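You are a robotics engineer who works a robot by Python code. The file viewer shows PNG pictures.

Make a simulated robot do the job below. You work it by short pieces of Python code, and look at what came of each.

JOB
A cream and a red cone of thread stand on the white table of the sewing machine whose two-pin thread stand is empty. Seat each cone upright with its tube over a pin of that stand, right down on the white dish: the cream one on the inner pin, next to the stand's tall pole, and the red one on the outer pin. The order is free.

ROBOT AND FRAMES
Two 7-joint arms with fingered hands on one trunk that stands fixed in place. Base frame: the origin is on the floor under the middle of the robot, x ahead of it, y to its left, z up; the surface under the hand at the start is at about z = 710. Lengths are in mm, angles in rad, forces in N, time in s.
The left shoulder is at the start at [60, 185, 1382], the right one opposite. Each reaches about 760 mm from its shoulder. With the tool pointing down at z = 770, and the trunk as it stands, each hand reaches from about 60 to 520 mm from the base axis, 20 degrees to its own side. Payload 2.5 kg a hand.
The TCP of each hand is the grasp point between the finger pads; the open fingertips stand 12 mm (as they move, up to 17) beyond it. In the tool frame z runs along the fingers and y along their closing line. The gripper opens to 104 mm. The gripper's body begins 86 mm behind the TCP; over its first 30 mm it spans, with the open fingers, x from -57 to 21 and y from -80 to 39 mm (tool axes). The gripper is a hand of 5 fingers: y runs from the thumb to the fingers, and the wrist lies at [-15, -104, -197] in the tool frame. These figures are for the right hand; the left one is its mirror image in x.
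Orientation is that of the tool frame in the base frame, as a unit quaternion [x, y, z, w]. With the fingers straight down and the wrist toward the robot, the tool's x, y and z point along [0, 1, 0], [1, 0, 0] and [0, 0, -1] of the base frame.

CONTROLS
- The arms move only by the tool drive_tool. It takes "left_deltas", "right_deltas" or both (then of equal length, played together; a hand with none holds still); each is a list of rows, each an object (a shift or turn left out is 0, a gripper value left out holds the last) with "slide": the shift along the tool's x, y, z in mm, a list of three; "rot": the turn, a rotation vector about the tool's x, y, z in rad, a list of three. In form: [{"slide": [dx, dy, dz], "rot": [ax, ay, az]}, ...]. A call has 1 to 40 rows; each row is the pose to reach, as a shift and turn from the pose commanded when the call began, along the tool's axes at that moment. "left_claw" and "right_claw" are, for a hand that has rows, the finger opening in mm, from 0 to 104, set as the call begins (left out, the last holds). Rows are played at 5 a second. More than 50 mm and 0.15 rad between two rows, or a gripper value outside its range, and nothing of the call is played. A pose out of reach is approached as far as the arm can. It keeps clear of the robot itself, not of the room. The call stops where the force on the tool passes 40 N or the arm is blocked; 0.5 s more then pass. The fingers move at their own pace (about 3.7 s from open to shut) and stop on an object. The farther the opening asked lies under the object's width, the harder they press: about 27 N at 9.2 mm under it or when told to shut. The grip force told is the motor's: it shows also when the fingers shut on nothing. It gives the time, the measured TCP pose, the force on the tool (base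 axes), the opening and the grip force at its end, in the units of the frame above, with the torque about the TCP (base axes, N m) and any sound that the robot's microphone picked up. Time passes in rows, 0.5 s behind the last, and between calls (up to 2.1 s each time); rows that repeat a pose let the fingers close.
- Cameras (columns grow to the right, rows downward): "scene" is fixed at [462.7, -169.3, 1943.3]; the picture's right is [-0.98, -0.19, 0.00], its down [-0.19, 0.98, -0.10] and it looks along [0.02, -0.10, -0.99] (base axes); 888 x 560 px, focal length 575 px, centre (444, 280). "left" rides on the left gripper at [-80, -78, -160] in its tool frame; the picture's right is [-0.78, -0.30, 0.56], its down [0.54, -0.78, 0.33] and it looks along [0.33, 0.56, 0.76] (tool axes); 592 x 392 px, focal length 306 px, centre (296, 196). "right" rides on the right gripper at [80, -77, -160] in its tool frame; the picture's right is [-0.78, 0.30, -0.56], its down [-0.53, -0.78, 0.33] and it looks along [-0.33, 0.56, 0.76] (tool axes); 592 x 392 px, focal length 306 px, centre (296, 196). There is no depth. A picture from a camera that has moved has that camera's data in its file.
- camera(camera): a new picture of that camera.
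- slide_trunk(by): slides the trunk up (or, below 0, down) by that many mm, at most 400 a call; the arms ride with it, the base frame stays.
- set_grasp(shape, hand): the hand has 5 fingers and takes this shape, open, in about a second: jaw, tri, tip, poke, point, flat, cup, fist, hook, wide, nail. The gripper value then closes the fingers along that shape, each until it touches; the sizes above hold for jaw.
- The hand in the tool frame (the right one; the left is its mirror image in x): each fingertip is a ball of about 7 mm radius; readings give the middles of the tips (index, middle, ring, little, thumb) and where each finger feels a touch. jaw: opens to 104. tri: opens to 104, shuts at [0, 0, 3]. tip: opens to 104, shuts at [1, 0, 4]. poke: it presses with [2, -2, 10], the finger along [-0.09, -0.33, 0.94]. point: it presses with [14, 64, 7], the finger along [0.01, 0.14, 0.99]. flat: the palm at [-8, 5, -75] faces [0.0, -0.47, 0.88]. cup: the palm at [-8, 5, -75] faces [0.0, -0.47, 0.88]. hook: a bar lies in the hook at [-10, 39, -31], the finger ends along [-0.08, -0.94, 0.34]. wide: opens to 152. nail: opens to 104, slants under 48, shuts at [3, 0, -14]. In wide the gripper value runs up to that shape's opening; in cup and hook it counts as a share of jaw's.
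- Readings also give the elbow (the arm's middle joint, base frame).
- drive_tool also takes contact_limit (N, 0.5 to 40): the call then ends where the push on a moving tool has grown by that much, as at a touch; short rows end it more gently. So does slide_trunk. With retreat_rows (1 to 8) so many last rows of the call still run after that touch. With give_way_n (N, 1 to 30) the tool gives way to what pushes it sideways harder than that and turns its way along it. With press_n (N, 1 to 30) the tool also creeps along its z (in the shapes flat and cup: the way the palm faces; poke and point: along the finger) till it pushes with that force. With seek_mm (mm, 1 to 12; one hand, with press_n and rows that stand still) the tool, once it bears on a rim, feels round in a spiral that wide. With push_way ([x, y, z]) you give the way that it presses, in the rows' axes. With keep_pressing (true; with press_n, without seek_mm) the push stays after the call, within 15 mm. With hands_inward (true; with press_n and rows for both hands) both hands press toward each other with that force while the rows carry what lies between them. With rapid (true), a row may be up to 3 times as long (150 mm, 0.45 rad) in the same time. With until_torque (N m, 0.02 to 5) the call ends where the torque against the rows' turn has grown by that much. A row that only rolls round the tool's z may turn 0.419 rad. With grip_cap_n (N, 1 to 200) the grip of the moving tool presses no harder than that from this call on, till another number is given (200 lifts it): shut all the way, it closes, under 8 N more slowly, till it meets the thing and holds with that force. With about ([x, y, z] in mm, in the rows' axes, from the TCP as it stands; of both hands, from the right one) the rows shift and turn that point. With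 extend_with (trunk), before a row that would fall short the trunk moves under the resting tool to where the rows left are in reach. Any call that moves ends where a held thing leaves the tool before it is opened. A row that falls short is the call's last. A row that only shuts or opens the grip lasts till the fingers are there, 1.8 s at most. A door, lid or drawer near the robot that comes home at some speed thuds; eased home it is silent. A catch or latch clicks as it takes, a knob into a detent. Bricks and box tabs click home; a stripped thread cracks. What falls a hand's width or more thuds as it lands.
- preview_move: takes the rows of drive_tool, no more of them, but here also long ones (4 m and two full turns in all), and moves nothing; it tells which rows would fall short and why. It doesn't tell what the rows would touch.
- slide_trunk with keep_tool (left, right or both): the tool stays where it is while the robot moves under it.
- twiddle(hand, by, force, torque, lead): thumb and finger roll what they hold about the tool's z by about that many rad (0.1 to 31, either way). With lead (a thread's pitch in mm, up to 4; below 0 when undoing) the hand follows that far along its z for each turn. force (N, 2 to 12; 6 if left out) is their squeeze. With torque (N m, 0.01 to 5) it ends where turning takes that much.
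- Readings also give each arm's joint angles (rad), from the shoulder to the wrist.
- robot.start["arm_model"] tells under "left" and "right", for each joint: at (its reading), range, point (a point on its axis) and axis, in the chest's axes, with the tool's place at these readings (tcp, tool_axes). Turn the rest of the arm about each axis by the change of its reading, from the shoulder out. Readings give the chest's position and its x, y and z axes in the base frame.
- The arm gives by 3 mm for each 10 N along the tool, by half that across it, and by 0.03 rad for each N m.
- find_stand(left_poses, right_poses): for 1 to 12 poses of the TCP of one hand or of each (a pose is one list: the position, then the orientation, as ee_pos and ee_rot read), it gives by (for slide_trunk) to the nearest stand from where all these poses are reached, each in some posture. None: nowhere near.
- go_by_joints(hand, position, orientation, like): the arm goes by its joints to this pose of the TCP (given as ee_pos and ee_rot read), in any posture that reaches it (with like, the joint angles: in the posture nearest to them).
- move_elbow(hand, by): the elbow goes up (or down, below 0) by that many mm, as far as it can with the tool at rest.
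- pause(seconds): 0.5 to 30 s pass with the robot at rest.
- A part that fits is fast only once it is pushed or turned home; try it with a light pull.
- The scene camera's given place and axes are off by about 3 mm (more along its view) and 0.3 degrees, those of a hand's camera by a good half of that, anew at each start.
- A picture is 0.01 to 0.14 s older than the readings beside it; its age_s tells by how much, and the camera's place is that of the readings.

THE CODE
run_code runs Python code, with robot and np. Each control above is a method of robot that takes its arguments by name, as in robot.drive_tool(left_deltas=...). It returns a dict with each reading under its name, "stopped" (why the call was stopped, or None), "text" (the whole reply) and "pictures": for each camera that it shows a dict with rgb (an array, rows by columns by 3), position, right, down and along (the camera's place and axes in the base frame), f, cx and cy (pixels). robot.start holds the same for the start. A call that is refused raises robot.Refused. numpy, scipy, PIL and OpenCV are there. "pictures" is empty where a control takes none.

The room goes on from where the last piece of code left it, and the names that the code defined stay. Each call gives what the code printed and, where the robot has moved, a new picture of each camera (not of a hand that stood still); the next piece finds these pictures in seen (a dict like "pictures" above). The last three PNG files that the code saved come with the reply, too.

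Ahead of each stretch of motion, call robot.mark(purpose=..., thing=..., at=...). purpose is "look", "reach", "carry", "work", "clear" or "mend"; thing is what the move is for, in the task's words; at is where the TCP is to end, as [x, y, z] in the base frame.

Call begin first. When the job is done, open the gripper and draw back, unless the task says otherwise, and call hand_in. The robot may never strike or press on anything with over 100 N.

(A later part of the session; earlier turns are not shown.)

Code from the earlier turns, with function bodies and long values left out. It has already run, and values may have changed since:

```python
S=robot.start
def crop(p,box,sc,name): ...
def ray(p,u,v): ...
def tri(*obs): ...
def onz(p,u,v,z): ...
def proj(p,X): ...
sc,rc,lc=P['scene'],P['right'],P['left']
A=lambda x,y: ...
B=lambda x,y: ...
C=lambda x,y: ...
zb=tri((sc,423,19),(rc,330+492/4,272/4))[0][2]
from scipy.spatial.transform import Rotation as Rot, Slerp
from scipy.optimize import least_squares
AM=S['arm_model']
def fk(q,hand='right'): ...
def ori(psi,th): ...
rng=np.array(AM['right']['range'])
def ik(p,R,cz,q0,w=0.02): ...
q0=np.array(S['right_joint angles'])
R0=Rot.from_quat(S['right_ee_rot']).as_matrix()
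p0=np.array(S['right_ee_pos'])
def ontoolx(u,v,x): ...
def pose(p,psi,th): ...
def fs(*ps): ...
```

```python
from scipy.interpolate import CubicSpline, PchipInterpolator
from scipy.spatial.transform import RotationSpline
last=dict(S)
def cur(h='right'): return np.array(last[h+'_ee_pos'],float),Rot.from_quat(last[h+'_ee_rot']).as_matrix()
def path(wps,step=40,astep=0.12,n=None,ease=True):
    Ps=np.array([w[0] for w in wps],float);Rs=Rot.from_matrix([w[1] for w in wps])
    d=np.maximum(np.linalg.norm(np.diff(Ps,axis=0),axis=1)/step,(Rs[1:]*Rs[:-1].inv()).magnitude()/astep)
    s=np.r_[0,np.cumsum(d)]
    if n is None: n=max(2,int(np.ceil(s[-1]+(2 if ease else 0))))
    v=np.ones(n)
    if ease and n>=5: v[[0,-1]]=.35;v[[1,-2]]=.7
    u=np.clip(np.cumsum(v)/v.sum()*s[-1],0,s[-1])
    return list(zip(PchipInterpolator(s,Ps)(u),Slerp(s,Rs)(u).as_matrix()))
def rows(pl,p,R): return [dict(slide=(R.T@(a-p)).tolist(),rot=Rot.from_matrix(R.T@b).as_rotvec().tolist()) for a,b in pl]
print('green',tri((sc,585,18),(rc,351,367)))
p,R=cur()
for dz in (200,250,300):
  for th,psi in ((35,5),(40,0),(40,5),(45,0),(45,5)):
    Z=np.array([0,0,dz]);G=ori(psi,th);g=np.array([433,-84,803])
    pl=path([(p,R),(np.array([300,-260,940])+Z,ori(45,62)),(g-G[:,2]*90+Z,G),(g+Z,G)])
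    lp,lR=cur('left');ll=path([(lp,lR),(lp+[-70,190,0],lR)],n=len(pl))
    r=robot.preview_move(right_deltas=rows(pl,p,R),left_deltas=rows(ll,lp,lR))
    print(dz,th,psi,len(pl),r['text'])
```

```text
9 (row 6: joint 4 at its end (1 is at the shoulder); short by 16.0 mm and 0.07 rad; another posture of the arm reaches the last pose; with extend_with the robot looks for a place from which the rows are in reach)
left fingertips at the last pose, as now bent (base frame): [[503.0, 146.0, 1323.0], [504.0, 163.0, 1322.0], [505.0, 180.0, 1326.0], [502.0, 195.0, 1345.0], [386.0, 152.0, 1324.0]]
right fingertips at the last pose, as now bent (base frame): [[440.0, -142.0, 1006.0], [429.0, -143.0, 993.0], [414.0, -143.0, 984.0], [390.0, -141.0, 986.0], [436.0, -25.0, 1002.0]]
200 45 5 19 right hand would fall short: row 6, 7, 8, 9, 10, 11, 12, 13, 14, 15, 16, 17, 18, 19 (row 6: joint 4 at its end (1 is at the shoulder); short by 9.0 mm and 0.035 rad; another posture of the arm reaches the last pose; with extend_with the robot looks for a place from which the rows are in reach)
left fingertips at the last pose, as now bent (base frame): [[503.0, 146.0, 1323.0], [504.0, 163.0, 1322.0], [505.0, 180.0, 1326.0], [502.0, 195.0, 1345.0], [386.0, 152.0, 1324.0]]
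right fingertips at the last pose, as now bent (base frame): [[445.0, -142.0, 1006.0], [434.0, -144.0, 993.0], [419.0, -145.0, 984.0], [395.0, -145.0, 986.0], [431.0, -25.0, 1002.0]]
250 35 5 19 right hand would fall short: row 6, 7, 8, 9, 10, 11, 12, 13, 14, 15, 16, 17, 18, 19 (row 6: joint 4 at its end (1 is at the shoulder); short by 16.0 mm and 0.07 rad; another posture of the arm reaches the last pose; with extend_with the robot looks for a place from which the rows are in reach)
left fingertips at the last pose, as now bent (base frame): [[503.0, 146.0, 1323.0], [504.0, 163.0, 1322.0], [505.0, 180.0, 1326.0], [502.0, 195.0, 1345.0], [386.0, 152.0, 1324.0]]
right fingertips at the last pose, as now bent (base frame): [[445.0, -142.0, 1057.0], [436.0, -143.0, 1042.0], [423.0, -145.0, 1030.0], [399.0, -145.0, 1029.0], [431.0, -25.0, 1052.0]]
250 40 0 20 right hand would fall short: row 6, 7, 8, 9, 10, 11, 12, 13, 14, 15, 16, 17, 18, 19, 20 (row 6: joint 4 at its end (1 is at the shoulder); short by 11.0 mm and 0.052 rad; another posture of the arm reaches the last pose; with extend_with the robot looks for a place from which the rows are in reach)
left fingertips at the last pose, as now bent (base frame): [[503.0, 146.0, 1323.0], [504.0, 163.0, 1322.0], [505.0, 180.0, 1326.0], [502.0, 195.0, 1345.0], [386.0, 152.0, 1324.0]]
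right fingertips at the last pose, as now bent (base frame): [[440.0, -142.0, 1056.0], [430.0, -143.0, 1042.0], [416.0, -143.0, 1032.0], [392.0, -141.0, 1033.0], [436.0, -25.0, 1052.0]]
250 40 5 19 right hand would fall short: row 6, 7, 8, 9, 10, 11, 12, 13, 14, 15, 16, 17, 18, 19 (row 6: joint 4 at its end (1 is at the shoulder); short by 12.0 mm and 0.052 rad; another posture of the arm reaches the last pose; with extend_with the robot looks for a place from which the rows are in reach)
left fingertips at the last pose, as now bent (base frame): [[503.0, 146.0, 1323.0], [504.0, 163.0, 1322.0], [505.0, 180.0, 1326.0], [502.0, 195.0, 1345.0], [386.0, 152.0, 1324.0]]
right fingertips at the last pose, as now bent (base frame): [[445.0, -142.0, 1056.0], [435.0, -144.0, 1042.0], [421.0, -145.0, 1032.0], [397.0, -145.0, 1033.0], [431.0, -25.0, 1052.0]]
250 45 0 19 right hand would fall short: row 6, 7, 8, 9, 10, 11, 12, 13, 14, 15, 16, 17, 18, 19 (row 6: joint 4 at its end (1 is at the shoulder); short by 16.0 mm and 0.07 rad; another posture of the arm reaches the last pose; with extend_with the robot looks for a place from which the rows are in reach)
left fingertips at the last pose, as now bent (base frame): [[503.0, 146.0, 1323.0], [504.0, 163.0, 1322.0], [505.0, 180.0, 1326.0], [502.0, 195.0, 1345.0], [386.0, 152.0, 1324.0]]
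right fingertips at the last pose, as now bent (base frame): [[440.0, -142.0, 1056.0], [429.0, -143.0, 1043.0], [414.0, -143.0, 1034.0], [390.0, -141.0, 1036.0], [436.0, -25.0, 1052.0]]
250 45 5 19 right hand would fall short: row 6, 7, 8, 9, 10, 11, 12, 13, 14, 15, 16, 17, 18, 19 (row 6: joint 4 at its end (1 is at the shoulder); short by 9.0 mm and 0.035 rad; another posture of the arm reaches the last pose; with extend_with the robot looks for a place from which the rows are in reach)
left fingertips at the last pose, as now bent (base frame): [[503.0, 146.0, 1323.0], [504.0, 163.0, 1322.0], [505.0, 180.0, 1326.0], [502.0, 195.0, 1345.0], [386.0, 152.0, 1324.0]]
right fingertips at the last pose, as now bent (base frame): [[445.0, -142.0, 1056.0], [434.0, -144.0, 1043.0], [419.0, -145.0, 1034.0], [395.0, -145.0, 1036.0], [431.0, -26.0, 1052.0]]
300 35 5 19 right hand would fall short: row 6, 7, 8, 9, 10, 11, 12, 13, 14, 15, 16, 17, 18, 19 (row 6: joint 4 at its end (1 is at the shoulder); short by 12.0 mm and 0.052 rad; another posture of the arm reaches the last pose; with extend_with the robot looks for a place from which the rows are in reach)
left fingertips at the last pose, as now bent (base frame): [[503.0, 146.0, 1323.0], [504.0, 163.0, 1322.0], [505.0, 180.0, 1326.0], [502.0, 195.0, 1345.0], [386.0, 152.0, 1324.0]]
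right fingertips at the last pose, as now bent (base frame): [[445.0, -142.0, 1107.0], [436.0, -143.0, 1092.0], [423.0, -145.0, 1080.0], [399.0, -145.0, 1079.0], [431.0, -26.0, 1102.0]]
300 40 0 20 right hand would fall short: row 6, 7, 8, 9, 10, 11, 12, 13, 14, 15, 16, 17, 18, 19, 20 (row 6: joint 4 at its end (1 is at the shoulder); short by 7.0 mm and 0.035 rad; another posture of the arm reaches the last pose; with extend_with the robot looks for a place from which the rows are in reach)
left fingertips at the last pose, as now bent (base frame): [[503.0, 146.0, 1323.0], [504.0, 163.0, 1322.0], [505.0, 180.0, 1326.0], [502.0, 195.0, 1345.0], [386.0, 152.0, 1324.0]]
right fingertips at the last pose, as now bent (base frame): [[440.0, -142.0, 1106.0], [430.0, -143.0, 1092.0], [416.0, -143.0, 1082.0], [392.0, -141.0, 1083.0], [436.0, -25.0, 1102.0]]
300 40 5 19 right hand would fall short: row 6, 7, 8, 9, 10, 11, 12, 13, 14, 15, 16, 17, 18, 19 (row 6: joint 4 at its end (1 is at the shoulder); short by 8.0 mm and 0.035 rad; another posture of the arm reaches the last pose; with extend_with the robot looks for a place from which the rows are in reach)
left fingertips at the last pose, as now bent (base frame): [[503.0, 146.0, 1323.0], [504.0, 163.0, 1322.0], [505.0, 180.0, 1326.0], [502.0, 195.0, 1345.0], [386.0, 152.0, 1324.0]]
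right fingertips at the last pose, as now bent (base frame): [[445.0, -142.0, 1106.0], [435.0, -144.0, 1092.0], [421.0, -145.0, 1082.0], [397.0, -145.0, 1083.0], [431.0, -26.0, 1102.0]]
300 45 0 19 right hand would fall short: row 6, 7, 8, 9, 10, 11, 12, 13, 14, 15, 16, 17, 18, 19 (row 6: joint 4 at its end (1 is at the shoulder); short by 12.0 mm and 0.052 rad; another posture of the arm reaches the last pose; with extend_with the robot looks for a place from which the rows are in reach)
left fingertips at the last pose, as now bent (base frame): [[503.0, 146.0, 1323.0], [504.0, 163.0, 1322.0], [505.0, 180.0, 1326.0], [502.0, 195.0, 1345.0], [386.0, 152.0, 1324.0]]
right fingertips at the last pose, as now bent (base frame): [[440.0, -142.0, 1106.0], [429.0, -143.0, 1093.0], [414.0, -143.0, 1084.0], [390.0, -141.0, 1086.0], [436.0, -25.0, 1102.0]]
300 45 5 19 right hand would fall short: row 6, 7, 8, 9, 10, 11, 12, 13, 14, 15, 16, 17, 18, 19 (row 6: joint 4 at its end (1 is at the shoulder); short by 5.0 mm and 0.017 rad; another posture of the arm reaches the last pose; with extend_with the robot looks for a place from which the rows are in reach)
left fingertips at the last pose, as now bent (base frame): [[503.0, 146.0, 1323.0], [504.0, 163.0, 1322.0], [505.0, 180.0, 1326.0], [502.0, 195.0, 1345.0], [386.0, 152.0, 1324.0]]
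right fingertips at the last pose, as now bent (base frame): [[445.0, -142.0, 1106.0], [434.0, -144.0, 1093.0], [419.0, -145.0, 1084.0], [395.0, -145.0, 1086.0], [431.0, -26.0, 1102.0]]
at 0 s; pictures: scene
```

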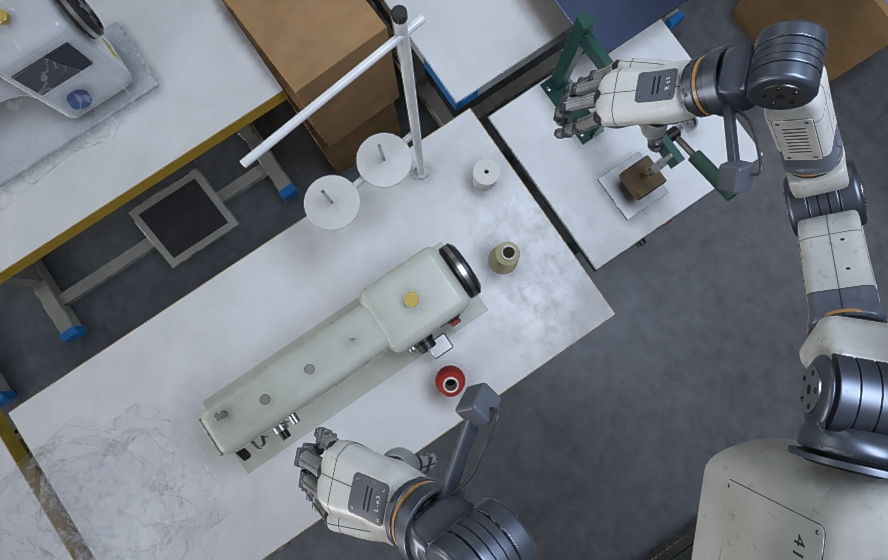

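```python
print('green',tri((sc,585,18),(rc,351,367)))
def ikq(p,R,cz,q0,j,val):
    c=np.array([1,0.4,cz])
    def f(q):
        t,Rr,_=fk(q);return np.r_[(t+c-p)/100,Rot.from_matrix(Rr@R.T).as_rotvec()*2,(q[j]-val)]
    r=least_squares(f,q0);t,Rr,pts=fk(r.x);return r.x,np.linalg.norm(r.fun),pts+c
for cz in (1182,1132):
 for th,psi in ((40,5),(50,0)):
  q=np.array([0,-.1,-.7,1.3,-1.2,-1.4,2.8])
  print(cz,th,psi)
  for v in (0,.2,.4,.6,.8):
    q,e,pts=ikq(np.array([433,-84,803.]),ori(psi,th),cz,q,0,v)
    print('  ',q,round(e,3),pts[3].round(),pts[5].round())
```

```text
green (array([ 323.4, -778.5,  959.7]), [3.4, 3.4])
1182 40 5
   [-0.    0.01 -0.76  1.68 -1.01 -1.52  2.53] 0.0 [  75. -174.  912.] [264.   6. 918.]
   [ 0.2   0.17 -1.02  1.68 -0.77 -1.73  2.69] 0.0 [ 124. -214.  920.] [264.   6. 918.]
   [ 0.4   0.26 -1.27  1.68 -0.54 -1.87  2.87] 0.0 [ 170. -236.  940.] [264.   6. 918.]
   [ 0.6   0.3  -1.5   1.68 -0.3  -1.95  3.07] 0.0 [ 211. -245.  965.] [264.   6. 918.]
   [ 0.8   0.29 -1.74  1.68 -0.05 -1.98  3.28] 0.0 [ 248. -243.  995.] [264.   6. 918.]
1182 50 0
   [ 0.   -0.19 -0.59  1.64 -1.06 -1.57  2.3 ] 0.0 [  78. -122.  919.] [295.  20. 944.]
   [ 0.2   0.03 -0.87  1.64 -0.76 -1.81  2.49] 0.0 [ 127. -178.  920.] [295.  20. 944.]
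   [ 0.4   0.16 -1.12  1.64 -0.47 -1.96  2.7 ] 0.0 [ 174. -210.  937.] [295.  20. 944.]
   [ 0.6   0.23 -1.36  1.64 -0.18 -2.03  2.93] 0.0 [ 215. -227.  964.] [295.  20. 944.]
   [ 0.8   0.25 -1.6   1.64  0.1  -2.03  3.15] 0.0 [ 252. -232.  996.] [295.  20. 944.]
1132 40 5
   [ 0.   -0.02 -0.74  1.85 -1.03 -1.6   2.35] 0.0 [  76. -165.  862.] [264.   6. 918.]
   [ 0.2   0.15 -0.97  1.85 -0.81 -1.82  2.52] 0.0 [ 125. -210.  870.] [264.   6. 918.]
   [ 0.4   0.26 -1.18  1.85 -0.58 -1.97  2.7 ] 0.0 [ 171. -236.  890.] [264.   6. 918.]
   [ 0.6   0.31 -1.4   1.85 -0.35 -2.06  2.91] 0.0 [ 212. -250.  917.] [264.   6. 918.]
   [ 0.8   0.33 -1.61  1.85 -0.1  -2.11  3.13] 0.0 [ 248. -252.  949.] [264.   6. 918.]
1132 50 0
   [-0.   -0.26 -0.57  1.79 -1.12 -1.63  2.12] 0.0 [  78. -105.  874.] [295.  20. 944.]
   [ 0.2  -0.02 -0.81  1.79 -0.83 -1.9   2.31] 0.0 [ 128. -166.  870.] [295.  20. 944.]
   [ 0.4   0.14 -1.03  1.79 -0.54 -2.07  2.53] 0.0 [ 175. -204.  887.] [295.  20. 944.]
   [ 0.6   0.23 -1.25  1.79 -0.24 -2.15  2.77] 0.0 [ 217. -227.  915.] [295.  20. 944.]
   [ 0.8   0.27 -1.47  1.79  0.05 -2.17  3.01] 0.0 [ 253. -237.  948.] [295.  20. 944.]
at 0 s; pictures: none, as the robot has not moved
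```

```python
def pv(pl,ll=None):
    p,R=cur();kw=dict(right_deltas=rows(pl,p,R))
    if ll is not None: kw['left_deltas']=rows(ll,*cur('left'))
    return robot.preview_move(**kw)['text'].split('\n')[0]
p,R=cur();lp,lR=cur('left')
for dz,th,psi in ((200,45,5),(230,40,5)):
    Z=np.array([0,0,dz]);G=ori(psi,th);g=np.array([433,-84,803.]);cz=1382.5-dz
    pre=g-G[:,2]*70
    q1,e,pts=ikq(pre,G,cz,np.array([0.3,.2,-1.1,1.7,-.6,-1.8,2.7]),0,0.3)
    print(q1,e,pts[3],pts[5])
    pl=[]
    for s in np.linspace(0,1,21)[1:]:
        t,Rr,pts=fk(q0+(q1-q0)*s);c=np.array([1,.4,1382.5]);pl.append((t+c,Rr))
        if dz==200: print((t+c-Z).round(),Rr[:,2],Rr[:,1],(pts[3]+c-Z).round(),(pts[5]+c-Z).round())
    pl+=[(g+Z,G)]
    print(pv(pl,path([(lp,lR),(lp+[-40,250,0],lR)],n=len(pl))))
    pl=path([(p,R),(pre+Z,G),(g+Z,G)])
    print(pv(pl,path([(lp,lR),(lp+[-40,250,0],lR)],n=len(pl))))
```

```text
[ 0.3   0.28 -1.19  2.   -0.63 -2.08  2.62] 6.694782326779967e-13 [ 146.09 -240.83  931.69] [225.13   2.67 981.22]
[ 314. -444. 1015.] [-0.08  0.07 -0.99] [ 0.99 -0.12 -0.09] [  42. -414. 1040.] [ 225. -460. 1220.]
[ 316. -435.  985.] [-0.15  0.13 -0.98] [ 0.95 -0.24 -0.18] [  46. -408. 1030.] [ 243. -451. 1196.]
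[ 318. -424.  956.] [-0.21  0.19 -0.96] [ 0.9  -0.35 -0.26] [  50. -401. 1021.] [ 259. -438. 1172.]
[ 320. -411.  930.] [-0.25  0.23 -0.94] [ 0.83 -0.44 -0.33] [  55. -394. 1011.] [ 275. -423. 1148.]
[ 322. -398.  905.] [-0.28  0.26 -0.92] [ 0.76 -0.53 -0.38] [  59. -387. 1003.] [ 289. -405. 1126.]
[ 324. -382.  882.] [-0.3   0.28 -0.91] [ 0.68 -0.61 -0.41] [  65. -379.  994.] [ 301. -385. 1104.]
[ 326. -366.  861.] [-0.3   0.28 -0.91] [ 0.6  -0.68 -0.41] [  70. -371.  986.] [ 311. -361. 1084.]
[ 329. -350.  843.] [-0.3   0.28 -0.91] [ 0.53 -0.75 -0.4 ] [  76. -362.  978.] [ 320. -336. 1066.]
[ 332. -332.  827.] [-0.28  0.27 -0.92] [ 0.46 -0.81 -0.37] [  81. -353.  971.] [ 326. -308. 1049.]
[ 336. -314.  814.] [-0.25  0.24 -0.94] [ 0.4  -0.86 -0.33] [  87. -343.  965.] [ 330. -279. 1034.]
[ 341. -295.  803.] [-0.21  0.21 -0.96] [ 0.35 -0.9  -0.27] [  93. -334.  959.] [ 332. -249. 1022.]
[ 346. -276.  796.] [-0.15  0.17 -0.97] [ 0.31 -0.93 -0.21] [  99. -324.  953.] [ 330. -218. 1011.]
[ 352. -256.  791.] [-0.08  0.13 -0.99] [ 0.27 -0.95 -0.15] [ 105. -314.  949.] [ 327. -186. 1002.]
[ 359. -235.  790.] [ 0.    0.09 -1.  ] [ 0.23 -0.97 -0.09] [ 111. -303.  944.] [ 320. -155.  995.]
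[ 366. -213.  792.] [ 0.1   0.06 -0.99] [ 0.2  -0.98 -0.03] [ 117. -293.  941.] [ 310. -124.  990.]
[ 372. -190.  798.] [ 0.22  0.03 -0.98] [ 0.16 -0.99  0.01] [ 123. -282.  938.] [298. -95. 986.]
[ 378. -166.  807.] [ 0.34  0.01 -0.94] [ 0.13 -0.99  0.03] [ 129. -272.  935.] [283. -67. 984.]
[ 382. -141.  819.] [ 0.46  0.01 -0.89] [ 0.11 -0.99  0.04] [ 135. -261.  934.] [266. -41. 982.]
[ 384. -115.  834.] [ 0.59  0.03 -0.81] [ 0.09 -1.    0.03] [ 141. -251.  932.] [247. -18. 982.]
[384. -88. 852.] [ 0.7   0.06 -0.71] [ 0.09 -1.   -0.  ] [ 146. -241.  932.] [225.   3. 981.]
every row is in reach
right hand would fall short: row 4, 5, 6, 7, 8, 9, 10, 11, 12, 13, 14, 15, 16, 17, 18 (row 4: joint 4 at its end (1 is at the shoulder); short by 11.0 mm and 0.035 rad; another posture of the arm reaches the last pose; with extend_with the robot looks for a place from which the rows are in reach)
[ 0.3   0.29 -1.23  2.07 -0.72 -2.12  2.62] 1.3387161388372e-10 [ 145.33 -243.62  902.07] [210.41   1.38 963.16]
every row is in reach
right hand would fall short: row 4, 5, 6, 7, 8, 9, 10, 11, 12, 13, 14, 15, 16, 17, 18 (row 4: joint 4 at its end (1 is at the shoulder); short by 9.0 mm and 0.035 rad; another posture of the arm reaches the last pose; with extend_with the robot looks for a place from which the rows are in reach)
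at 0 s; pictures: scene
```

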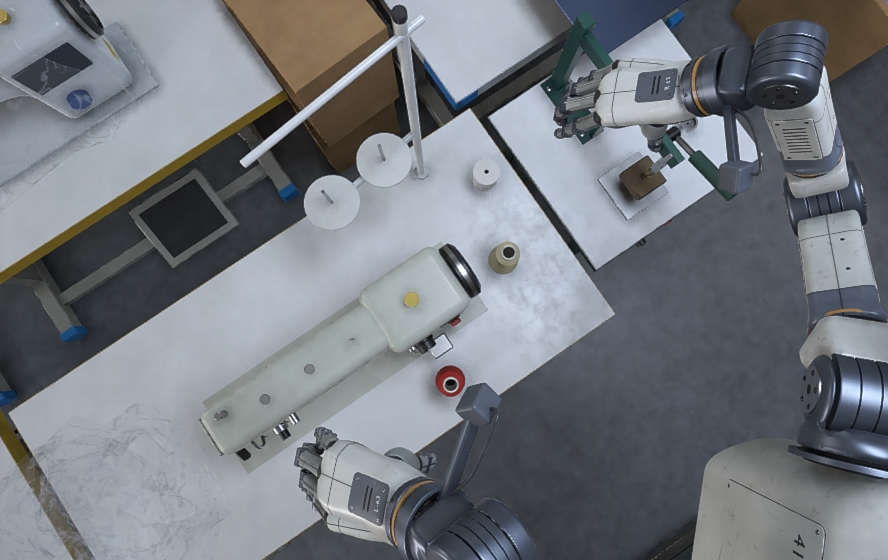

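```python
ma=np.array([.695,.719,0]);mb=np.array([.719,-.695,0])
def mbox(a0,a1,b0,b1,z0,z1):
    def f(X):
        Y=np.stack([X@ma,X@mb,X[:,2]],1);d=np.maximum(np.array([a0,b0,z0])-Y,Y-np.array([a1,b1,z1]))
        return np.linalg.norm(np.maximum(d,0),axis=1)+np.minimum(d.max(1),0)
    return f
def vcyl(x,y,r,z0,z1):
    def f(X):
        d=np.stack([np.hypot(X[:,0]-x,X[:,1]-y)-r,np.maximum(z0-X[:,2],X[:,2]-z1)],1)
        return np.linalg.norm(np.maximum(d,0),axis=1)+np.minimum(d.max(1),0)
    return f
def caps(a,b,r):
    a=np.array(a,float);b=np.array(b,float)
    def f(X):
        t=np.clip((X-a)@(b-a)/((b-a)@(b-a)),0,1);return np.linalg.norm(X-a-t[:,None]*(b-a),axis=1)-r
    return f
OB=dict(body=mbox(128,282,474,597,710,978),wheel=mbox(92,131,478,592,845,962),marm=mbox(278,610,500,597,710,1000),lever=mbox(192,238,421,477,798,814),
 dial=mbox(225,280,445,477,835,915),sw=mbox(145,180,462,477,740,860),pole=vcyl(578,-510,10,710,1342),bar=caps([558,-531,1300],[727,-322,1300],7),
 dishi=vcyl(620,-446,48,965,984),disho=vcyl(691,-357,48,965,984),pini=vcyl(620,-446,4,980,1057),pino=vcyl(691,-357,4,980,1057),
 cream=vcyl(368,-357,29,710,837),red=vcyl(433,-84,27,710,837),white=vcyl(440,-522,28,710,772),table=mbox(-128,1200,285,835,670,710),
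 press=mbox(-450,-230,330,800,670,965))
def seg(a,b,r0,r1,n=5): return [np.r_[np.array(a)*(1-t)+np.array(b)*t,r0*(1-t)+r1*t] for t in np.linspace(0,1,n)]
def handsph(w):
    y=w/2+7;k=(104-w)/2;s=[]
    s+=seg([6,y,3],[12,45-k*.4,-38],8,10)+seg([12,45-k*.4,-38],[12,27,-71],10,13)
    s+=seg([-11,y,4],[-8,64-k*.5,-40],8,10)+seg([-8,64-k*.5,-40],[-8,30,-71],10,14)
    s+=seg([-28,y,0],[-28,60-k*.5,-42],8,10)+seg([-28,60-k*.5,-42],[-28,27,-73],10,14)
    s+=seg([-43,y,-19],[-46,45-k*.4,-52],8,10)+seg([-46,45-k*.4,-52],[-46,20,-78],10,13)
    s+=seg([0,-y,2],[0,-45+k*.4,-40],8,12)+seg([0,-45+k*.4,-40],[0,-32,-90],14,22)
    s+=seg([-17,5,-100],[-15,-70,-153],36,42)+seg([-15,-70,-153],[-15,-104,-197],42,50)
    s+=seg([20,-77,-160],[85,-80,-168],12,30,4)
    return np.array(s)
def clear(pl,w,skip=(),extra=None,top=5):
    H=handsph(w)
    if extra is not None:H=np.vstack([H,extra])
    res={}
    for i,(p_,R_) in enumerate(pl):
        X=H[:,:3]@R_.T+p_
        for n,f in OB.items():
            if n in skip: continue
            d=(f(X)-H[:,3]).min()
            if n not in res or d<res[n][0]:res[n]=(round(float(d)),i+1)
    return sorted(res.items(),key=lambda t:t[1][0])[:top]
def conesph(G,hg):
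    u=G.T@np.array([0,0,1.]);e1=np.array([0,1.,0]);e2=np.cross(u,e1)
    return np.array([np.r_[u*(h-hg)+r*(np.cos(a)*e1+np.sin(a)*e2),1] for h,r in ((0,0),(0,16),(0,32),(30,30),(60,28),(90,26),(115,24),(126,15)) for a in np.linspace(0,6.28,16)])
for dz,th,psi in ((200,45,0),(200,40,5),(200,40,0),(230,40,0),(230,35,5),(230,35,0),(260,35,0),(260,30,5)):
    Z=np.array([0,0,dz]);G=ori(psi,th);g=np.array([433,-84,800.])
    Gp=ori(psi+3,th+10);pre=g+[-62,-3,55]
    a=path([(p-Z,R),([335,-315,960],ori(30,90)),([345,-170,895],ori(12,72)),(pre,Gp)])
    b=path([(pre,Gp),(g,G)],n=4)
    c=path([(g,G),(g+[-5,3,70],ori(psi+5,th)),([425,-110,1020],ori(psi+15,th)),([500,-210,1140],ori(psi+15,th)),([691,-357,1162],ori(0,th))],n=12,ease=False)+[(np.array([691,-357,1073.]),ori(0,th))]
    pl=[(x+Z,y) for x,y in a+b+c]
    ll=path([(lp,lR),(lp+[-40,250,0],lR)],n=len(a));ll+=[ll[-1]]*(len(pl)-len(ll))
    print(dz,th,psi,len(a),len(pl),pv(pl,ll));print('   ',clear(a,85,top=3),clear(b,80,top=3),clear(c[:-1],52,skip=('red','table'),extra=conesph(G,90),top=4))
```

```text
200 45 0 18 35 right hand would fall short: row 14, 15, 16, 17, 18, 19, 20, 21, 22, 23, 24, 25, 26, 27, 28 (row 14: joint 6, 7 at its end (1 is at the shoulder); short by 20.0 mm and 0.052 rad; another posture of the arm reaches the last pose; with extend_with the robot looks for a place from which the rows are in reach)
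    [('wheel', (39, 13)), ('red', (43, 18)), ('body', (62, 14))] [('lever', (6, 4)), ('red', (7, 4)), ('dial', (44, 4))] [('pino', (14, 12)), ('lever', (24, 2)), ('body', (33, 6)), ('dial', (34, 4))]
200 40 5 18 35 right hand would fall short: row 14, 15, 16, 17, 18, 19, 20, 21, 22, 23, 24, 25, 26, 27 (row 14: joint 6, 7 at its end (1 is at the shoulder); short by 32.0 mm and 0.105 rad; another posture of the arm reaches the last pose; with extend_with the robot looks for a place from which the rows are in reach)
    [('wheel', (39, 12)), ('red', (40, 18)), ('body', (60, 13))] [('lever', (4, 4)), ('red', (8, 4)), ('dial', (41, 4))] [('pino', (14, 12)), ('lever', (24, 2)), ('body', (33, 6)), ('dial', (34, 4))]
200 40 0 19 36 right hand would fall short: row 14, 15, 16, 17, 18, 19, 20, 21, 22, 23, 24, 25, 26, 27, 28, 29 (row 14: joint 6, 7 at its end (1 is at the shoulder); short by 11.0 mm and 0.035 rad; another posture of the arm reaches the last pose; with extend_with the robot looks for a place from which the rows are in reach)
    [('wheel', (37, 13)), ('red', (43, 19)), ('body', (61, 14))] [('lever', (6, 4)), ('red', (8, 4)), ('dial', (44, 4))] [('pino', (14, 12)), ('lever', (24, 2)), ('body', (33, 6)), ('dial', (34, 4))]
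230 40 0 19 36 right hand would fall short: row 14, 15, 16, 17, 18, 19, 20, 21, 22, 23, 24, 25, 26, 27, 28, 29 (row 14: joint 6, 7 at its end (1 is at the shoulder); short by 14.0 mm and 0.035 rad; another posture of the arm reaches the last pose; with extend_with the robot looks for a place from which the rows are in reach)
    [('wheel', (37, 13)), ('red', (43, 19)), ('body', (61, 14))] [('lever', (6, 4)), ('red', (8, 4)), ('dial', (44, 4))] [('pino', (14, 12)), ('lever', (24, 2)), ('body', (33, 6)), ('dial', (34, 4))]
230 35 5 19 36 right hand would fall short: row 14, 15, 16, 17, 18, 19, 20, 21, 22, 23, 24, 25, 26, 27, 28, 29 (row 14: joint 6, 7 at its end (1 is at the shoulder); short by 27.0 mm and 0.087 rad; another posture of the arm reaches the last pose; with extend_with the robot looks for a place from which the rows are in reach)
    [('wheel', (40, 12)), ('red', (40, 19)), ('body', (60, 13))] [('lever', (4, 4)), ('red', (9, 4)), ('dial', (41, 4))] [('pino', (14, 12)), ('lever', (24, 2)), ('body', (33, 6)), ('dial', (34, 4))]
230 35 0 19 36 right hand would fall short: row 14, 15, 16, 17, 18, 19, 20, 21, 22, 23, 24, 25, 26, 27, 28, 29 (row 14: joint 6, 7 at its end (1 is at the shoulder); short by 31.0 mm and 0.105 rad; another posture of the arm reaches the last pose; with extend_with the robot looks for a place from which the rows are in reach)
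    [('wheel', (39, 12)), ('red', (43, 19)), ('body', (60, 13))] [('lever', (6, 4)), ('red', (9, 4)), ('dial', (44, 4))] [('pino', (14, 12)), ('lever', (24, 2)), ('body', (33, 6)), ('dial', (34, 4))]
260 35 0 19 36 right hand would fall short: row 13, 14, 15, 16, 17, 18, 19, 20, 21, 22, 23, 24, 25, 26, 27, 28, 29 (row 13: joint 1, 4, 7 at its end (1 is at the shoulder); short by 9.0 mm and 0.017 rad; another posture of the arm reaches the last pose; with extend_with the robot looks for a place from which the rows are in reach)
    [('wheel', (39, 12)), ('red', (43, 19)), ('body', (60, 13))] [('lever', (6, 4)), ('red', (9, 4)), ('dial', (44, 4))] [('pino', (14, 12)), ('lever', (24, 2)), ('body', (33, 6)), ('dial', (34, 4))]
260 30 5 20 37 right hand would fall short: row 14, 15, 16, 17, 18, 19, 20, 21, 22, 23, 24, 25, 26, 27, 28, 29, 30 (row 14: joint 1, 4, 7 at its end (1 is at the shoulder); short by 33.0 mm and 0.105 rad; another posture of the arm reaches the last pose; with extend_with the robot looks for a place from which the rows are in reach)
    [('wheel', (39, 13)), ('red', (40, 20)), ('body', (61, 13))] [('lever', (4, 4)), ('red', (9, 4)), ('dial', (41, 4))] [('pino', (14, 12)), ('lever', (24, 2)), ('body', (33, 6)), ('dial', (34, 4))]
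at 0 s; pictures: scene
```

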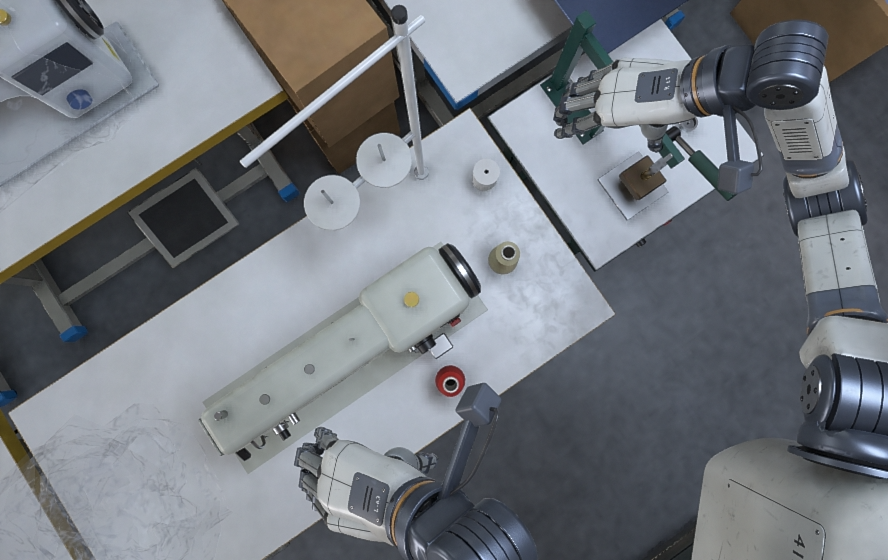

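```python
import time
t0=time.time();good=[]
for dz,th,psi in ((200,45,0),(200,40,0),(230,40,0),(230,35,0)):
    Z=np.array([0,0,dz]);G=ori(psi,th);g=np.array([433,-84,800.])
    Gp=ori(psi+3,th+8);pre=g+[-45,0,55]
    for m1,o1,m2,o2 in ((([350,-330,1120]),(25,100),[385,-190,1065],(10,80)),(([380,-330,1130]),(30,95),[420,-190,1070],(10,75)),(([345,-340,1100]),(25,105),[380,-200,1050],(8,88))):
        sh=np.array([0,0,dz-200])
        a=path([(p,R),(m1+sh*.7,ori(*o1)),(m2+sh,ori(*o2)),(pre+Z,Gp)])
        b=path([(pre,Gp),(g,G)],n=3)
        c=path([(g,G),(g+[-5,3,70],ori(psi+5,th)),([425,-110,1020],ori(psi+20,th)),([500,-210,1140],ori(psi+20,th)),([691,-357,1162],ori(0,th))],n=12,ease=False)+[(np.array([691,-357,1073.]),ori(0,th))]
        pl=a+[(x+Z,y) for x,y in b+c]
        ll=path([(lp,lR),(lp+[-40,250,0],lR)],n=len(a));ll+=[ll[-1]]*(len(pl)-len(ll))
        print(dz,th,psi,m1,len(a),len(pl),pv(pl,ll)[:210])
print(time.time()-t0)
```

```text
200 45 0 [350, -330, 1120] 20 36 right hand would fall short: row 17, 18, 19, 20, 21, 22, 23, 24, 25, 26, 27, 28, 29 (row 17: joint 6, 7 at its end (1 is at the shoulder); short by 28.0 mm and 0.122 rad; another posture of the arm reaches the 
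200 45 0 [380, -330, 1130] 19 35 right hand would fall short: row 16, 17, 18, 19, 20, 21, 22, 23, 24, 25, 26, 27, 28 (row 16: joint 6, 7 at its end (1 is at the shoulder); short by 4.0 mm and 0.017 rad; another posture of the arm reaches the l
200 45 0 [345, -340, 1100] 21 37 right hand would fall short: row 17, 18, 19, 20, 21, 22, 23, 24, 25, 26, 27, 28, 29, 30 (row 17: joint 6, 7 at its end (1 is at the shoulder); short by 11.0 mm and 0.052 rad; another posture of the arm reaches 
200 40 0 [350, -330, 1120] 21 37 right hand would fall short: row 17, 18, 19, 20, 21, 22, 23, 24, 25, 26, 27, 28, 29, 30 (row 17: joint 6, 7 at its end (1 is at the shoulder); short by 20.0 mm and 0.087 rad; another posture of the arm reaches 
200 40 0 [380, -330, 1130] 19 35 right hand would fall short: row 16, 17, 18, 19, 20, 21, 22, 23, 24, 25, 26, 27, 28 (row 16: joint 6, 7 at its end (1 is at the shoulder); short by 17.0 mm and 0.07 rad; another posture of the arm reaches the l
200 40 0 [345, -340, 1100] 22 38 right hand would fall short: row 17, 18, 19, 20, 21, 22, 23, 24, 25, 26, 27, 28, 29, 30, 31 (row 17: joint 6, 7 at its end (1 is at the shoulder); short by 5.0 mm and 0.017 rad; another posture of the arm reach
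230 40 0 [350, -330, 1120] 21 37 right hand would fall short: row 17, 18, 19, 20, 21, 22, 23, 24, 25, 26, 27, 28, 29, 30 (row 17: joint 6, 7 at its end (1 is at the shoulder); short by 25.0 mm and 0.122 rad; another posture of the arm reaches 
230 40 0 [380, -330, 1130] 19 35 right hand would fall short: row 16, 17, 18, 19, 20, 21, 22, 23, 24, 25, 26, 27, 28 (row 16: joint 6, 7 at its end (1 is at the shoulder); short by 24.0 mm and 0.105 rad; another posture of the arm reaches the 
230 40 0 [345, -340, 1100] 22 38 right hand would fall short: row 17, 18, 19, 20, 21, 22, 23, 24, 25, 26, 27, 28, 29, 30, 31 (row 17: joint 6, 7 at its end (1 is at the shoulder); short by 12.0 mm and 0.052 rad; another posture of the arm reac
230 35 0 [350, -330, 1120] 21 37 right hand would fall short: row 16, 17, 18, 19, 20, 21, 22, 23, 24, 25, 26, 27, 28, 29, 30 (row 16: joint 6, 7 at its end (1 is at the shoulder); short by 16.0 mm and 0.07 rad; another posture of the arm reach
230 35 0 [380, -330, 1130] 20 36 right hand would fall short: row 16, 17, 18, 19, 20, 21, 22, 23, 24, 25, 26, 27, 28, 29 (row 16: joint 6, 7 at its end (1 is at the shoulder); short by 14.0 mm and 0.07 rad; another posture of the arm reaches t
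230 35 0 [345, -340, 1100] 23 39 right hand would fall short: row 17, 18, 19, 20, 21, 22, 23, 24, 25, 26, 27, 28, 29, 30, 31, 32 (row 17: joint 6, 7 at its end (1 is at the shoulder); short by 6.0 mm and 0.035 rad; another posture of the arm r
10.371375560760498
at 0 s; pictures: scene
```

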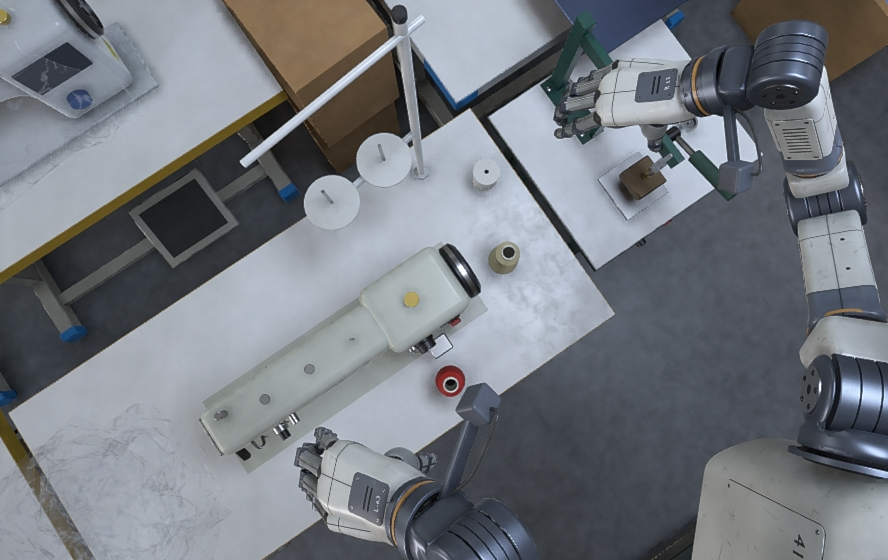

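```python
def scan(pt,R_,cz,q2s=(0.0,0.15,0.3)):
    out=[];q=np.array([0.1,0,-.8,1.7,-1,-1.6,2.5])
    for v in np.arange(-0.3,1.0,0.1):
        q,e,pts=ikq(np.array(pt,float),R_,cz,q,0,v)
        if e<1e-3: out.append(np.r_[q,pts[3],min((q-rng[:,0]).min(),(rng[:,1]-q).min())])
    return np.array(out)
for cz in (1262,1222,1182):
  for th,psi in ((35,5),(40,0),(45,0),(45,10),(55,0)):
    for z in (800,860):
        o=scan([433,-84,z],ori(psi,th),cz)
        o=o[o[:,-1]>0.03]
        if len(o): 
            k=o[:,8].argmin();print(cz,th,psi,z,'outermost elbow',o[k,:7],o[k,7:10].round())
        else: print(cz,th,psi,z,None)
```

```text
1262 35 5 800 None
1262 35 5 860 outermost elbow [ 0.3   0.23 -1.22  1.56 -0.7  -1.74  2.96] [ 146. -227. 1009.]
1262 40 0 800 outermost elbow [ 0.2   0.04 -1.01  1.24 -0.82 -1.57  2.97] [ 125. -178.  999.]
1262 40 0 860 None
1262 45 0 800 None
1262 45 0 860 outermost elbow [ 0.4   0.18 -1.21  1.55 -0.48 -1.88  2.87] [ 172. -214. 1017.]
1262 45 10 800 None
1262 45 10 860 outermost elbow [ 0.5   0.32 -1.39  1.67 -0.36 -1.82  2.91] [ 190. -252. 1034.]
1262 55 0 800 None
1262 55 0 860 None
1222 35 5 800 outermost elbow [ 0.2   0.17 -1.1   1.47 -0.82 -1.62  2.94] [ 123. -212.  960.]
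1222 35 5 860 outermost elbow [ 0.4   0.28 -1.29  1.72 -0.61 -1.88  2.92] [ 169. -240.  980.]
1222 40 0 800 outermost elbow [ 0.3   0.14 -1.15  1.44 -0.66 -1.76  2.94] [ 148. -203.  966.]
1222 40 0 860 outermost elbow [ 0.4   0.2  -1.21  1.68 -0.57 -1.96  2.84] [ 172. -220.  978.]
1222 45 0 800 outermost elbow [ 0.4   0.17 -1.24  1.46 -0.47 -1.83  2.93] [ 172. -211.  976.]
1222 45 0 860 None
1222 45 10 800 None
1222 45 10 860 outermost elbow [ 0.6   0.36 -1.43  1.81 -0.27 -1.94  2.89] [ 210. -261. 1009.]
1222 55 0 800 None
1222 55 0 860 None
1182 35 5 800 outermost elbow [ 0.3   0.24 -1.2   1.64 -0.71 -1.78  2.9 ] [ 147. -230.  929.]
1182 35 5 860 outermost elbow [ 0.4   0.28 -1.23  1.86 -0.64 -1.96  2.78] [ 170. -241.  941.]
1182 40 0 800 outermost elbow [ 0.4   0.2  -1.24  1.6  -0.55 -1.91  2.91] [ 171. -219.  937.]
1182 40 0 860 outermost elbow [ 0.3   0.14 -1.04  1.81 -0.75 -1.96  2.6 ] [ 150. -205.  927.]
1182 45 0 800 None
1182 45 0 860 outermost elbow [ 0.2   0.03 -0.87  1.81 -0.85 -1.89  2.4 ] [ 127. -177.  920.]
1182 45 10 800 outermost elbow [ 0.6   0.35 -1.47  1.74 -0.26 -1.89  2.95] [ 210. -258.  968.]
1182 45 10 860 outermost elbow [ 0.4   0.29 -1.13  1.94 -0.52 -1.95  2.56] [ 171. -245.  942.]
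1182 55 0 800 outermost elbow [ 0.4   0.13 -1.06  1.62 -0.43 -1.97  2.61] [ 175. -204.  937.]
1182 55 0 860 None
at 0 s; pictures: none, as the robot has not moved
```

```python
for dz,th,psi in ((200,30,20),(230,30,20),(200,35,20),(230,35,15),(230,30,30),(230,25,30)):
  for var in (0,1):
    Z=np.array([0,0,dz]);G=ori(psi,th);g=np.array([433,-84,778.]);hh=ori(psi,0)[:,2]
    Gp=ori(psi+3,th+10);pre=g-hh*70+[0,0,25]
    mid=[([335,-315,940],ori(38,90)),([335,-190,860],ori(26,70))] if var==0 else [([330,-330,910],ori(42,100)),([335,-200,835],ori(26,80))]
    a=path([(p-Z,R)]+mid+[(pre,Gp)])
    b=path([(pre,Gp),(g,G)],n=4)
    c=path([(g,G),(g+[-8,6,70],ori(psi+5,th)),([425,-100,1000],ori(psi+10,th)),([500,-210,1120],ori(25,th)),([691,-357,1140],ori(-5,th))],n=12,ease=False)+[(np.array([691,-357,1051.]),ori(-5,th))]
    pl=[(x+Z,y) for x,y in a+b+c]
    ll=path([(lp,lR),(lp+[-40,250,0],lR)],n=len(a));ll+=[ll[-1]]*(len(pl)-len(ll))
    print(dz,th,psi,var,len(a),len(pl),pv(pl,ll)[:200]);print('   ',clear(a,85,top=3),clear(b,80,top=3),clear(c[:-1],55,skip=('red','table'),extra=conesph(G,68),top=4))
```

```text
200 30 20 0 18 35 right hand would fall short: row 27, 28, 29 (row 27: joint 4 at its end (1 is at the shoulder); short by 30.0 mm and 0.0 rad; another posture of the arm reaches the last pose; with extend_with the rob
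    [('wheel', (35, 11)), ('lever', (36, 18)), ('red', (44, 18))] [('lever', (7, 4)), ('red', (9, 4)), ('table', (32, 4))] [('pino', (14, 12)), ('lever', (22, 1)), ('body', (35, 6)), ('dial', (40, 4))]
200 30 20 1 19 36 right hand would fall short: row 28, 29, 30 (row 28: joint 4 at its end (1 is at the shoulder); short by 30.0 mm and 0.0 rad; another posture of the arm reaches the last pose; with extend_with the rob
    [('cream', (26, 10)), ('wheel', (36, 11)), ('lever', (36, 19))] [('lever', (7, 4)), ('red', (9, 4)), ('table', (32, 4))] [('pino', (14, 12)), ('lever', (22, 1)), ('body', (35, 6)), ('dial', (40, 4))]
230 30 20 0 18 35 right hand would fall short: row 10, 11, 12, 13, 14, 15, 16, 17, 18, 19, 20, 21, 22, 23, 24, 25, 26, 27, 28, 29, 35 (row 10: joint 4 at its end (1 is at the shoulder); short by 29.0 mm and 0.087 rad; 
    [('wheel', (35, 11)), ('lever', (36, 18)), ('red', (44, 18))] [('lever', (7, 4)), ('red', (9, 4)), ('table', (32, 4))] [('pino', (14, 12)), ('lever', (22, 1)), ('body', (35, 6)), ('dial', (40, 4))]
230 30 20 1 19 36 right hand would fall short: row 27, 28, 29, 30 (row 27: joint 4 at its end (1 is at the shoulder); short by 8.0 mm and 0.0 rad; another posture of the arm reaches the last pose; with extend_with the 
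    [('cream', (27, 10)), ('wheel', (36, 11)), ('lever', (36, 19))] [('lever', (7, 4)), ('red', (9, 4)), ('table', (32, 4))] [('pino', (14, 12)), ('lever', (22, 1)), ('body', (35, 6)), ('dial', (40, 4))]
200 35 20 0 17 34 right hand would fall short: row 26, 27 (row 26: joint 4 at its end (1 is at the shoulder); short by 26.0 mm and 0.0 rad; another posture of the arm reaches the last pose; with extend_with the robot l
    [('wheel', (35, 11)), ('lever', (36, 17)), ('red', (43, 17))] [('lever', (6, 4)), ('red', (9, 4)), ('table', (36, 4))] [('pino', (14, 12)), ('lever', (22, 1)), ('body', (35, 6)), ('dial', (40, 4))]
200 35 20 1 19 36 right hand would fall short: row 28, 29 (row 28: joint 4 at its end (1 is at the shoulder); short by 24.0 mm and 0.0 rad; another posture of the arm reaches the last pose; with extend_with the robot l
    [('cream', (30, 11)), ('wheel', (36, 11)), ('lever', (36, 19))] [('lever', (6, 4)), ('red', (9, 4)), ('table', (36, 4))] [('pino', (14, 12)), ('lever', (22, 1)), ('body', (35, 6)), ('dial', (40, 4))]
230 35 15 0 18 35 right hand would fall short: row 10, 11, 12, 13, 14, 15, 16, 17, 18, 19, 20, 21, 22, 23, 24, 25, 26, 27, 28, 29, 35 (row 10: joint 4 at its end (1 is at the shoulder); short by 15.0 mm and 0.052 rad; 
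    [('wheel', (35, 12)), ('lever', (42, 18)), ('red', (43, 18))] [('lever', (8, 4)), ('red', (9, 4)), ('table', (36, 4))] [('pino', (14, 12)), ('lever', (24, 1)), ('body', (35, 6)), ('dial', (40, 4))]
230 35 15 1 19 36 right hand would fall short: row 16, 17, 18, 28, 29 (row 16: joint 6, 7 at its end (1 is at the shoulder); short by 15.0 mm and 0.087 rad; another posture of the arm reaches the last pose; with extend
    [('cream', (31, 11)), ('wheel', (36, 11)), ('lever', (42, 19))] [('lever', (8, 4)), ('red', (9, 4)), ('table', (36, 4))] [('pino', (14, 12)), ('lever', (24, 1)), ('body', (35, 6)), ('dial', (40, 4))]
230 30 30 0 18 35 right hand would fall short: row 10, 11, 12, 13, 14, 15, 16, 17, 18, 19, 20, 21, 22, 23, 24, 25, 26, 27, 28, 29, 35 (row 10: joint 4 at its end (1 is at the shoulder); short by 30.0 mm and 0.087 rad; 
    [('lever', (24, 18)), ('wheel', (35, 11)), ('red', (44, 18))] [('lever', (0, 4)), ('red', (9, 4)), ('table', (32, 4))] [('pino', (14, 12)), ('lever', (18, 1)), ('body', (35, 6)), ('dial', (38, 2))]
230 30 30 1 19 36 right hand would fall short: row 27, 28, 29, 30 (row 27: joint 4 at its end (1 is at the shoulder); short by 31.0 mm and 0.017 rad; another posture of the arm reaches the last pose; with extend_with t
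    [('lever', (24, 19)), ('cream', (27, 10)), ('wheel', (36, 11))] [('lever', (0, 4)), ('red', (9, 4)), ('table', (32, 4))] [('pino', (14, 12)), ('lever', (18, 1)), ('body', (35, 6)), ('dial', (38, 2))]
230 25 30 0 19 36 right hand would fall short: row 10, 11, 12, 13, 14, 15, 16, 17, 18, 19, 20, 21, 22, 23, 24, 25, 26, 27, 28, 29, 30, 31, 36 (row 10: joint 4 at its end (1 is at the shoulder); short by 25.0 mm and 0.0
    [('lever', (24, 19)), ('wheel', (36, 11)), ('red', (44, 19))] [('lever', (3, 4)), ('red', (9, 4)), ('table', (29, 4))] [('pino', (14, 12)), ('lever', (17, 1)), ('body', (35, 6)), ('dial', (38, 2))]
230 25 30 1 20 37 right hand would fall short: row 28, 29, 30, 31, 32 (row 28: joint 4 at its end (1 is at the shoulder); short by 25.0 mm and 0.017 rad; another posture of the arm reaches the last pose; with extend_wi
    [('lever', (24, 20)), ('cream', (28, 10)), ('wheel', (35, 11))] [('lever', (3, 4)), ('red', (9, 4)), ('table', (29, 4))] [('pino', (14, 12)), ('lever', (17, 1)), ('body', (35, 6)), ('dial', (38, 2))]
at 0 s; pictures: scene
```

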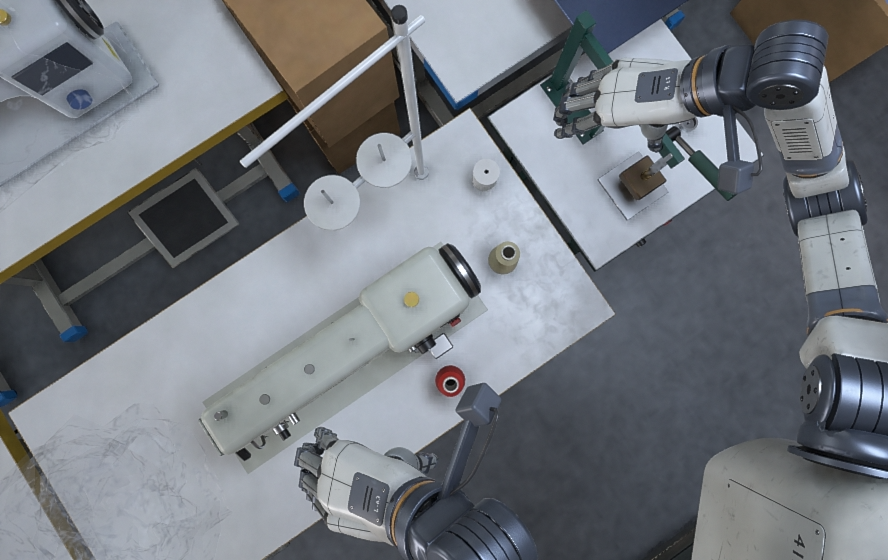

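```python
for dz,th,psi in ((170,30,20),(200,30,20),(180,32,17),(200,32,15)):
  for var in (0,1):
    Z=np.array([0,0,dz]);G=ori(psi,th);g=np.array([433,-84,778.]);hh=ori(psi,0)[:,2]
    Gp=ori(psi+3,th+10);pre=g-hh*70+[0,0,25]
    mid=[([335,-315,940],ori(38,90)),([335,-190,860],ori(26,70))]
    a=path([(p-Z,R)]+mid+[(pre,Gp)])
    b=path([(pre,Gp),(g,G)],n=4)
    m=[([450,-60,1000],ori(psi-3,th)),([545,-150,1120],ori(10,th))] if var==0 else [([470,-45,1000],ori(psi,th)),([570,-140,1120],ori(12,th))]
    c=path([(g,G),(g+[-3,8,70],ori(psi,th))]+m+[([691,-357,1140],ori(-3,th))],n=14,ease=False)+[(np.array([691,-357,1051.]),ori(-3,th))]
    pl=[(x+Z,y) for x,y in a+b+c]
    ll=path([(lp,lR),(lp+[-40,250,0],lR)],n=len(a));ll+=[ll[-1]]*(len(pl)-len(ll))
    print(dz,th,psi,var,len(a),len(pl),pv(pl,ll)[:200]);print('   ',clear(a,85,top=3),clear(b,80,top=3),clear(c[:-1],55,skip=('red','table'),extra=conesph(G,68),top=4))
```

```text
170 30 20 0 18 37 every row is in reach
    [('wheel', (35, 11)), ('lever', (36, 18)), ('red', (44, 18))] [('lever', (7, 4)), ('red', (9, 4)), ('table', (32, 4))] [('pino', (14, 14)), ('lever', (19, 1)), ('dial', (40, 1)), ('body', (41, 7))]
170 30 20 1 18 37 every row is in reach
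    [('wheel', (35, 11)), ('lever', (36, 18)), ('red', (44, 18))] [('lever', (7, 4)), ('red', (9, 4)), ('table', (32, 4))] [('pino', (14, 14)), ('lever', (19, 1)), ('marm', (36, 7)), ('body', (37, 7))]
200 30 20 0 18 37 every row is in reach
    [('wheel', (35, 11)), ('lever', (36, 18)), ('red', (44, 18))] [('lever', (7, 4)), ('red', (9, 4)), ('table', (32, 4))] [('pino', (14, 14)), ('lever', (19, 1)), ('dial', (40, 1)), ('body', (41, 7))]
200 30 20 1 18 37 every row is in reach
    [('wheel', (35, 11)), ('lever', (36, 18)), ('red', (44, 18))] [('lever', (7, 4)), ('red', (9, 4)), ('table', (32, 4))] [('pino', (14, 14)), ('lever', (19, 1)), ('marm', (36, 7)), ('body', (37, 7))]
180 32 17 0 18 37 every row is in reach
    [('wheel', (37, 11)), ('lever', (40, 18)), ('red', (43, 18))] [('lever', (8, 4)), ('red', (9, 4)), ('table', (34, 4))] [('pino', (14, 14)), ('lever', (20, 1)), ('body', (41, 7)), ('dial', (41, 1))]
180 32 17 1 18 37 every row is in reach
    [('wheel', (37, 11)), ('lever', (40, 18)), ('red', (43, 18))] [('lever', (8, 4)), ('red', (9, 4)), ('table', (34, 4))] [('pino', (14, 14)), ('lever', (20, 1)), ('marm', (36, 7)), ('body', (37, 7))]
200 32 15 0 18 37 every row is in reach
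    [('wheel', (37, 11)), ('lever', (42, 18)), ('red', (43, 18))] [('lever', (8, 4)), ('red', (9, 4)), ('table', (34, 4))] [('pino', (14, 14)), ('lever', (20, 1)), ('body', (41, 7)), ('dial', (41, 1))]
200 32 15 1 18 37 every row is in reach
    [('wheel', (37, 11)), ('lever', (42, 18)), ('red', (43, 18))] [('lever', (8, 4)), ('red', (9, 4)), ('table', (34, 4))] [('pino', (14, 14)), ('lever', (20, 1)), ('body', (37, 7)), ('marm', (37, 7))]
at 0 s; pictures: scene
```

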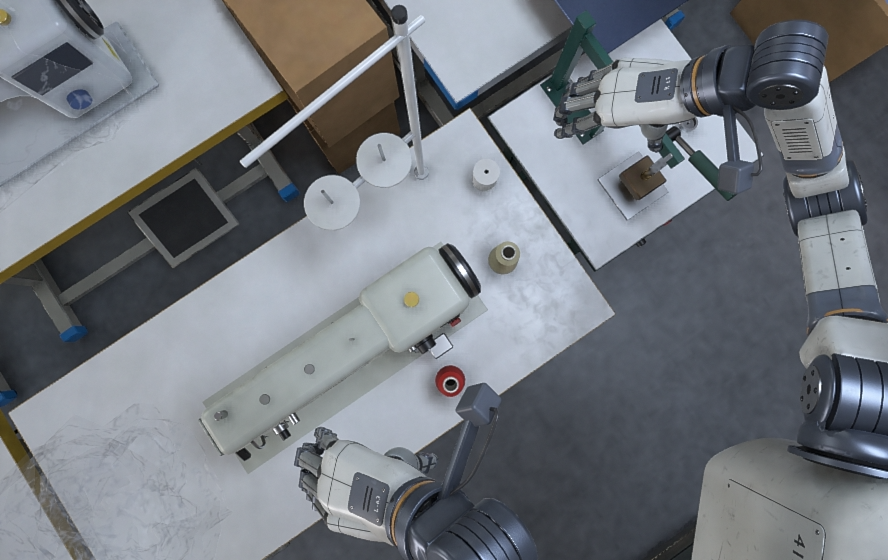

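```python
def show(r,h='right'):
    print('stopped',r['stopped'],'t',r['time_s'])
    for k in ('ee_pos','ee_rot','contact_force','torque','grip_width','grasp_force','fingertips','joint angles','elbow'): print(' ',k,r.get(h+'_'+k))
    print('  chest',r.get('chest position'),{k:v for k,v in r.items() if k not in S and k!='pictures'})
def drive(pl,ll=None,**kw):
    global last
    p_,R_=cur();kw['right_deltas']=rows(pl,p_,R_)
    if ll is not None: kw['left_deltas']=rows(ll,*cur('left'))
    r=robot.drive_tool(**kw);last.update(r);show(r);return r
th,psi=30,17
G=ori(psi,th);g=np.array([433,-84,778.]);hh=ori(psi,0)[:,2]
Gp=ori(psi+3,th+10);pre=g-hh*70+[0,0,25]
robot.mark(purpose='reach',thing='red cone of thread',at=pre.tolist())
r=robot.slide_trunk(by=-190);last.update(r);show(r)
p,R=cur();lp,lR=cur('left')
a=path([(p,R),([335,-315,940],ori(38,90)),([335,-190,860],ori(26,70)),(pre,Gp)])
ll=path([(lp,lR),(lp+[-30,210,0],lR)],n=len(a))
t=pv(a,ll);print(t,clear(a,95))
if t.startswith('every'):
    r=drive(a,ll,right_claw=78)
```

```text
stopped None t 2.9
  ee_pos [310.8, -451.2, 1057.4]
  ee_rot [0.707, 0.707, 0.001, -0.001]
  contact_force [-0.2, 1.1, -0.3]
  torque [-0.01, -0.03, -0.03]
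  grip_width 103.7
  grasp_force 0.0
  fingertips [[6.0, 58.1, 2.6], [-10.1, 58.7, 4.1], [-28.1, 59.4, 0.5], [-42.9, 56.9, -19.4], [-0.2, -59.1, 2.0]]
  joint angles [-0.243, 0.99, 1.075, 1.988, 1.283, -1.799, -0.105]
  elbow [38.9, -421.4, 1062.7]
  chest [0.8, -0.1, 1192.3] {}
every row is in reach [('wheel', (34, 11)), ('lever', (38, 18)), ('red', (47, 18)), ('cream', (52, 11)), ('body', (57, 12))]
stopped None t 6.8
  ee_pos [365.7, -104.0, 801.3]
  ee_rot [0.892, 0.158, 0.418, -0.073]
  contact_force [0.3, -0.4, 0.8]
  torque [0.01, -0.01, -0.02]
  grip_width 80.5
  grasp_force 0.1
  fingertips [[5.8, 45.7, 4.1], [-11.4, 47.2, 3.4], [-27.6, 46.9, 0.0], [-42.9, 48.4, -14.2], [-0.3, -47.2, 2.7]]
  joint angles [-0.173, 0.387, -0.908, 1.976, -0.935, -1.41, 2.588]
  elbow [29.5, -274.8, 938.5]
  chest [0.7, 1.1, 1191.5] {"left joints allow a turn about the tool's z of": [1.92, -2.094], "right joints allow a turn about the tool's z of": [1.222, -6.283]}
at 7 s; pictures: scene, right, left
```

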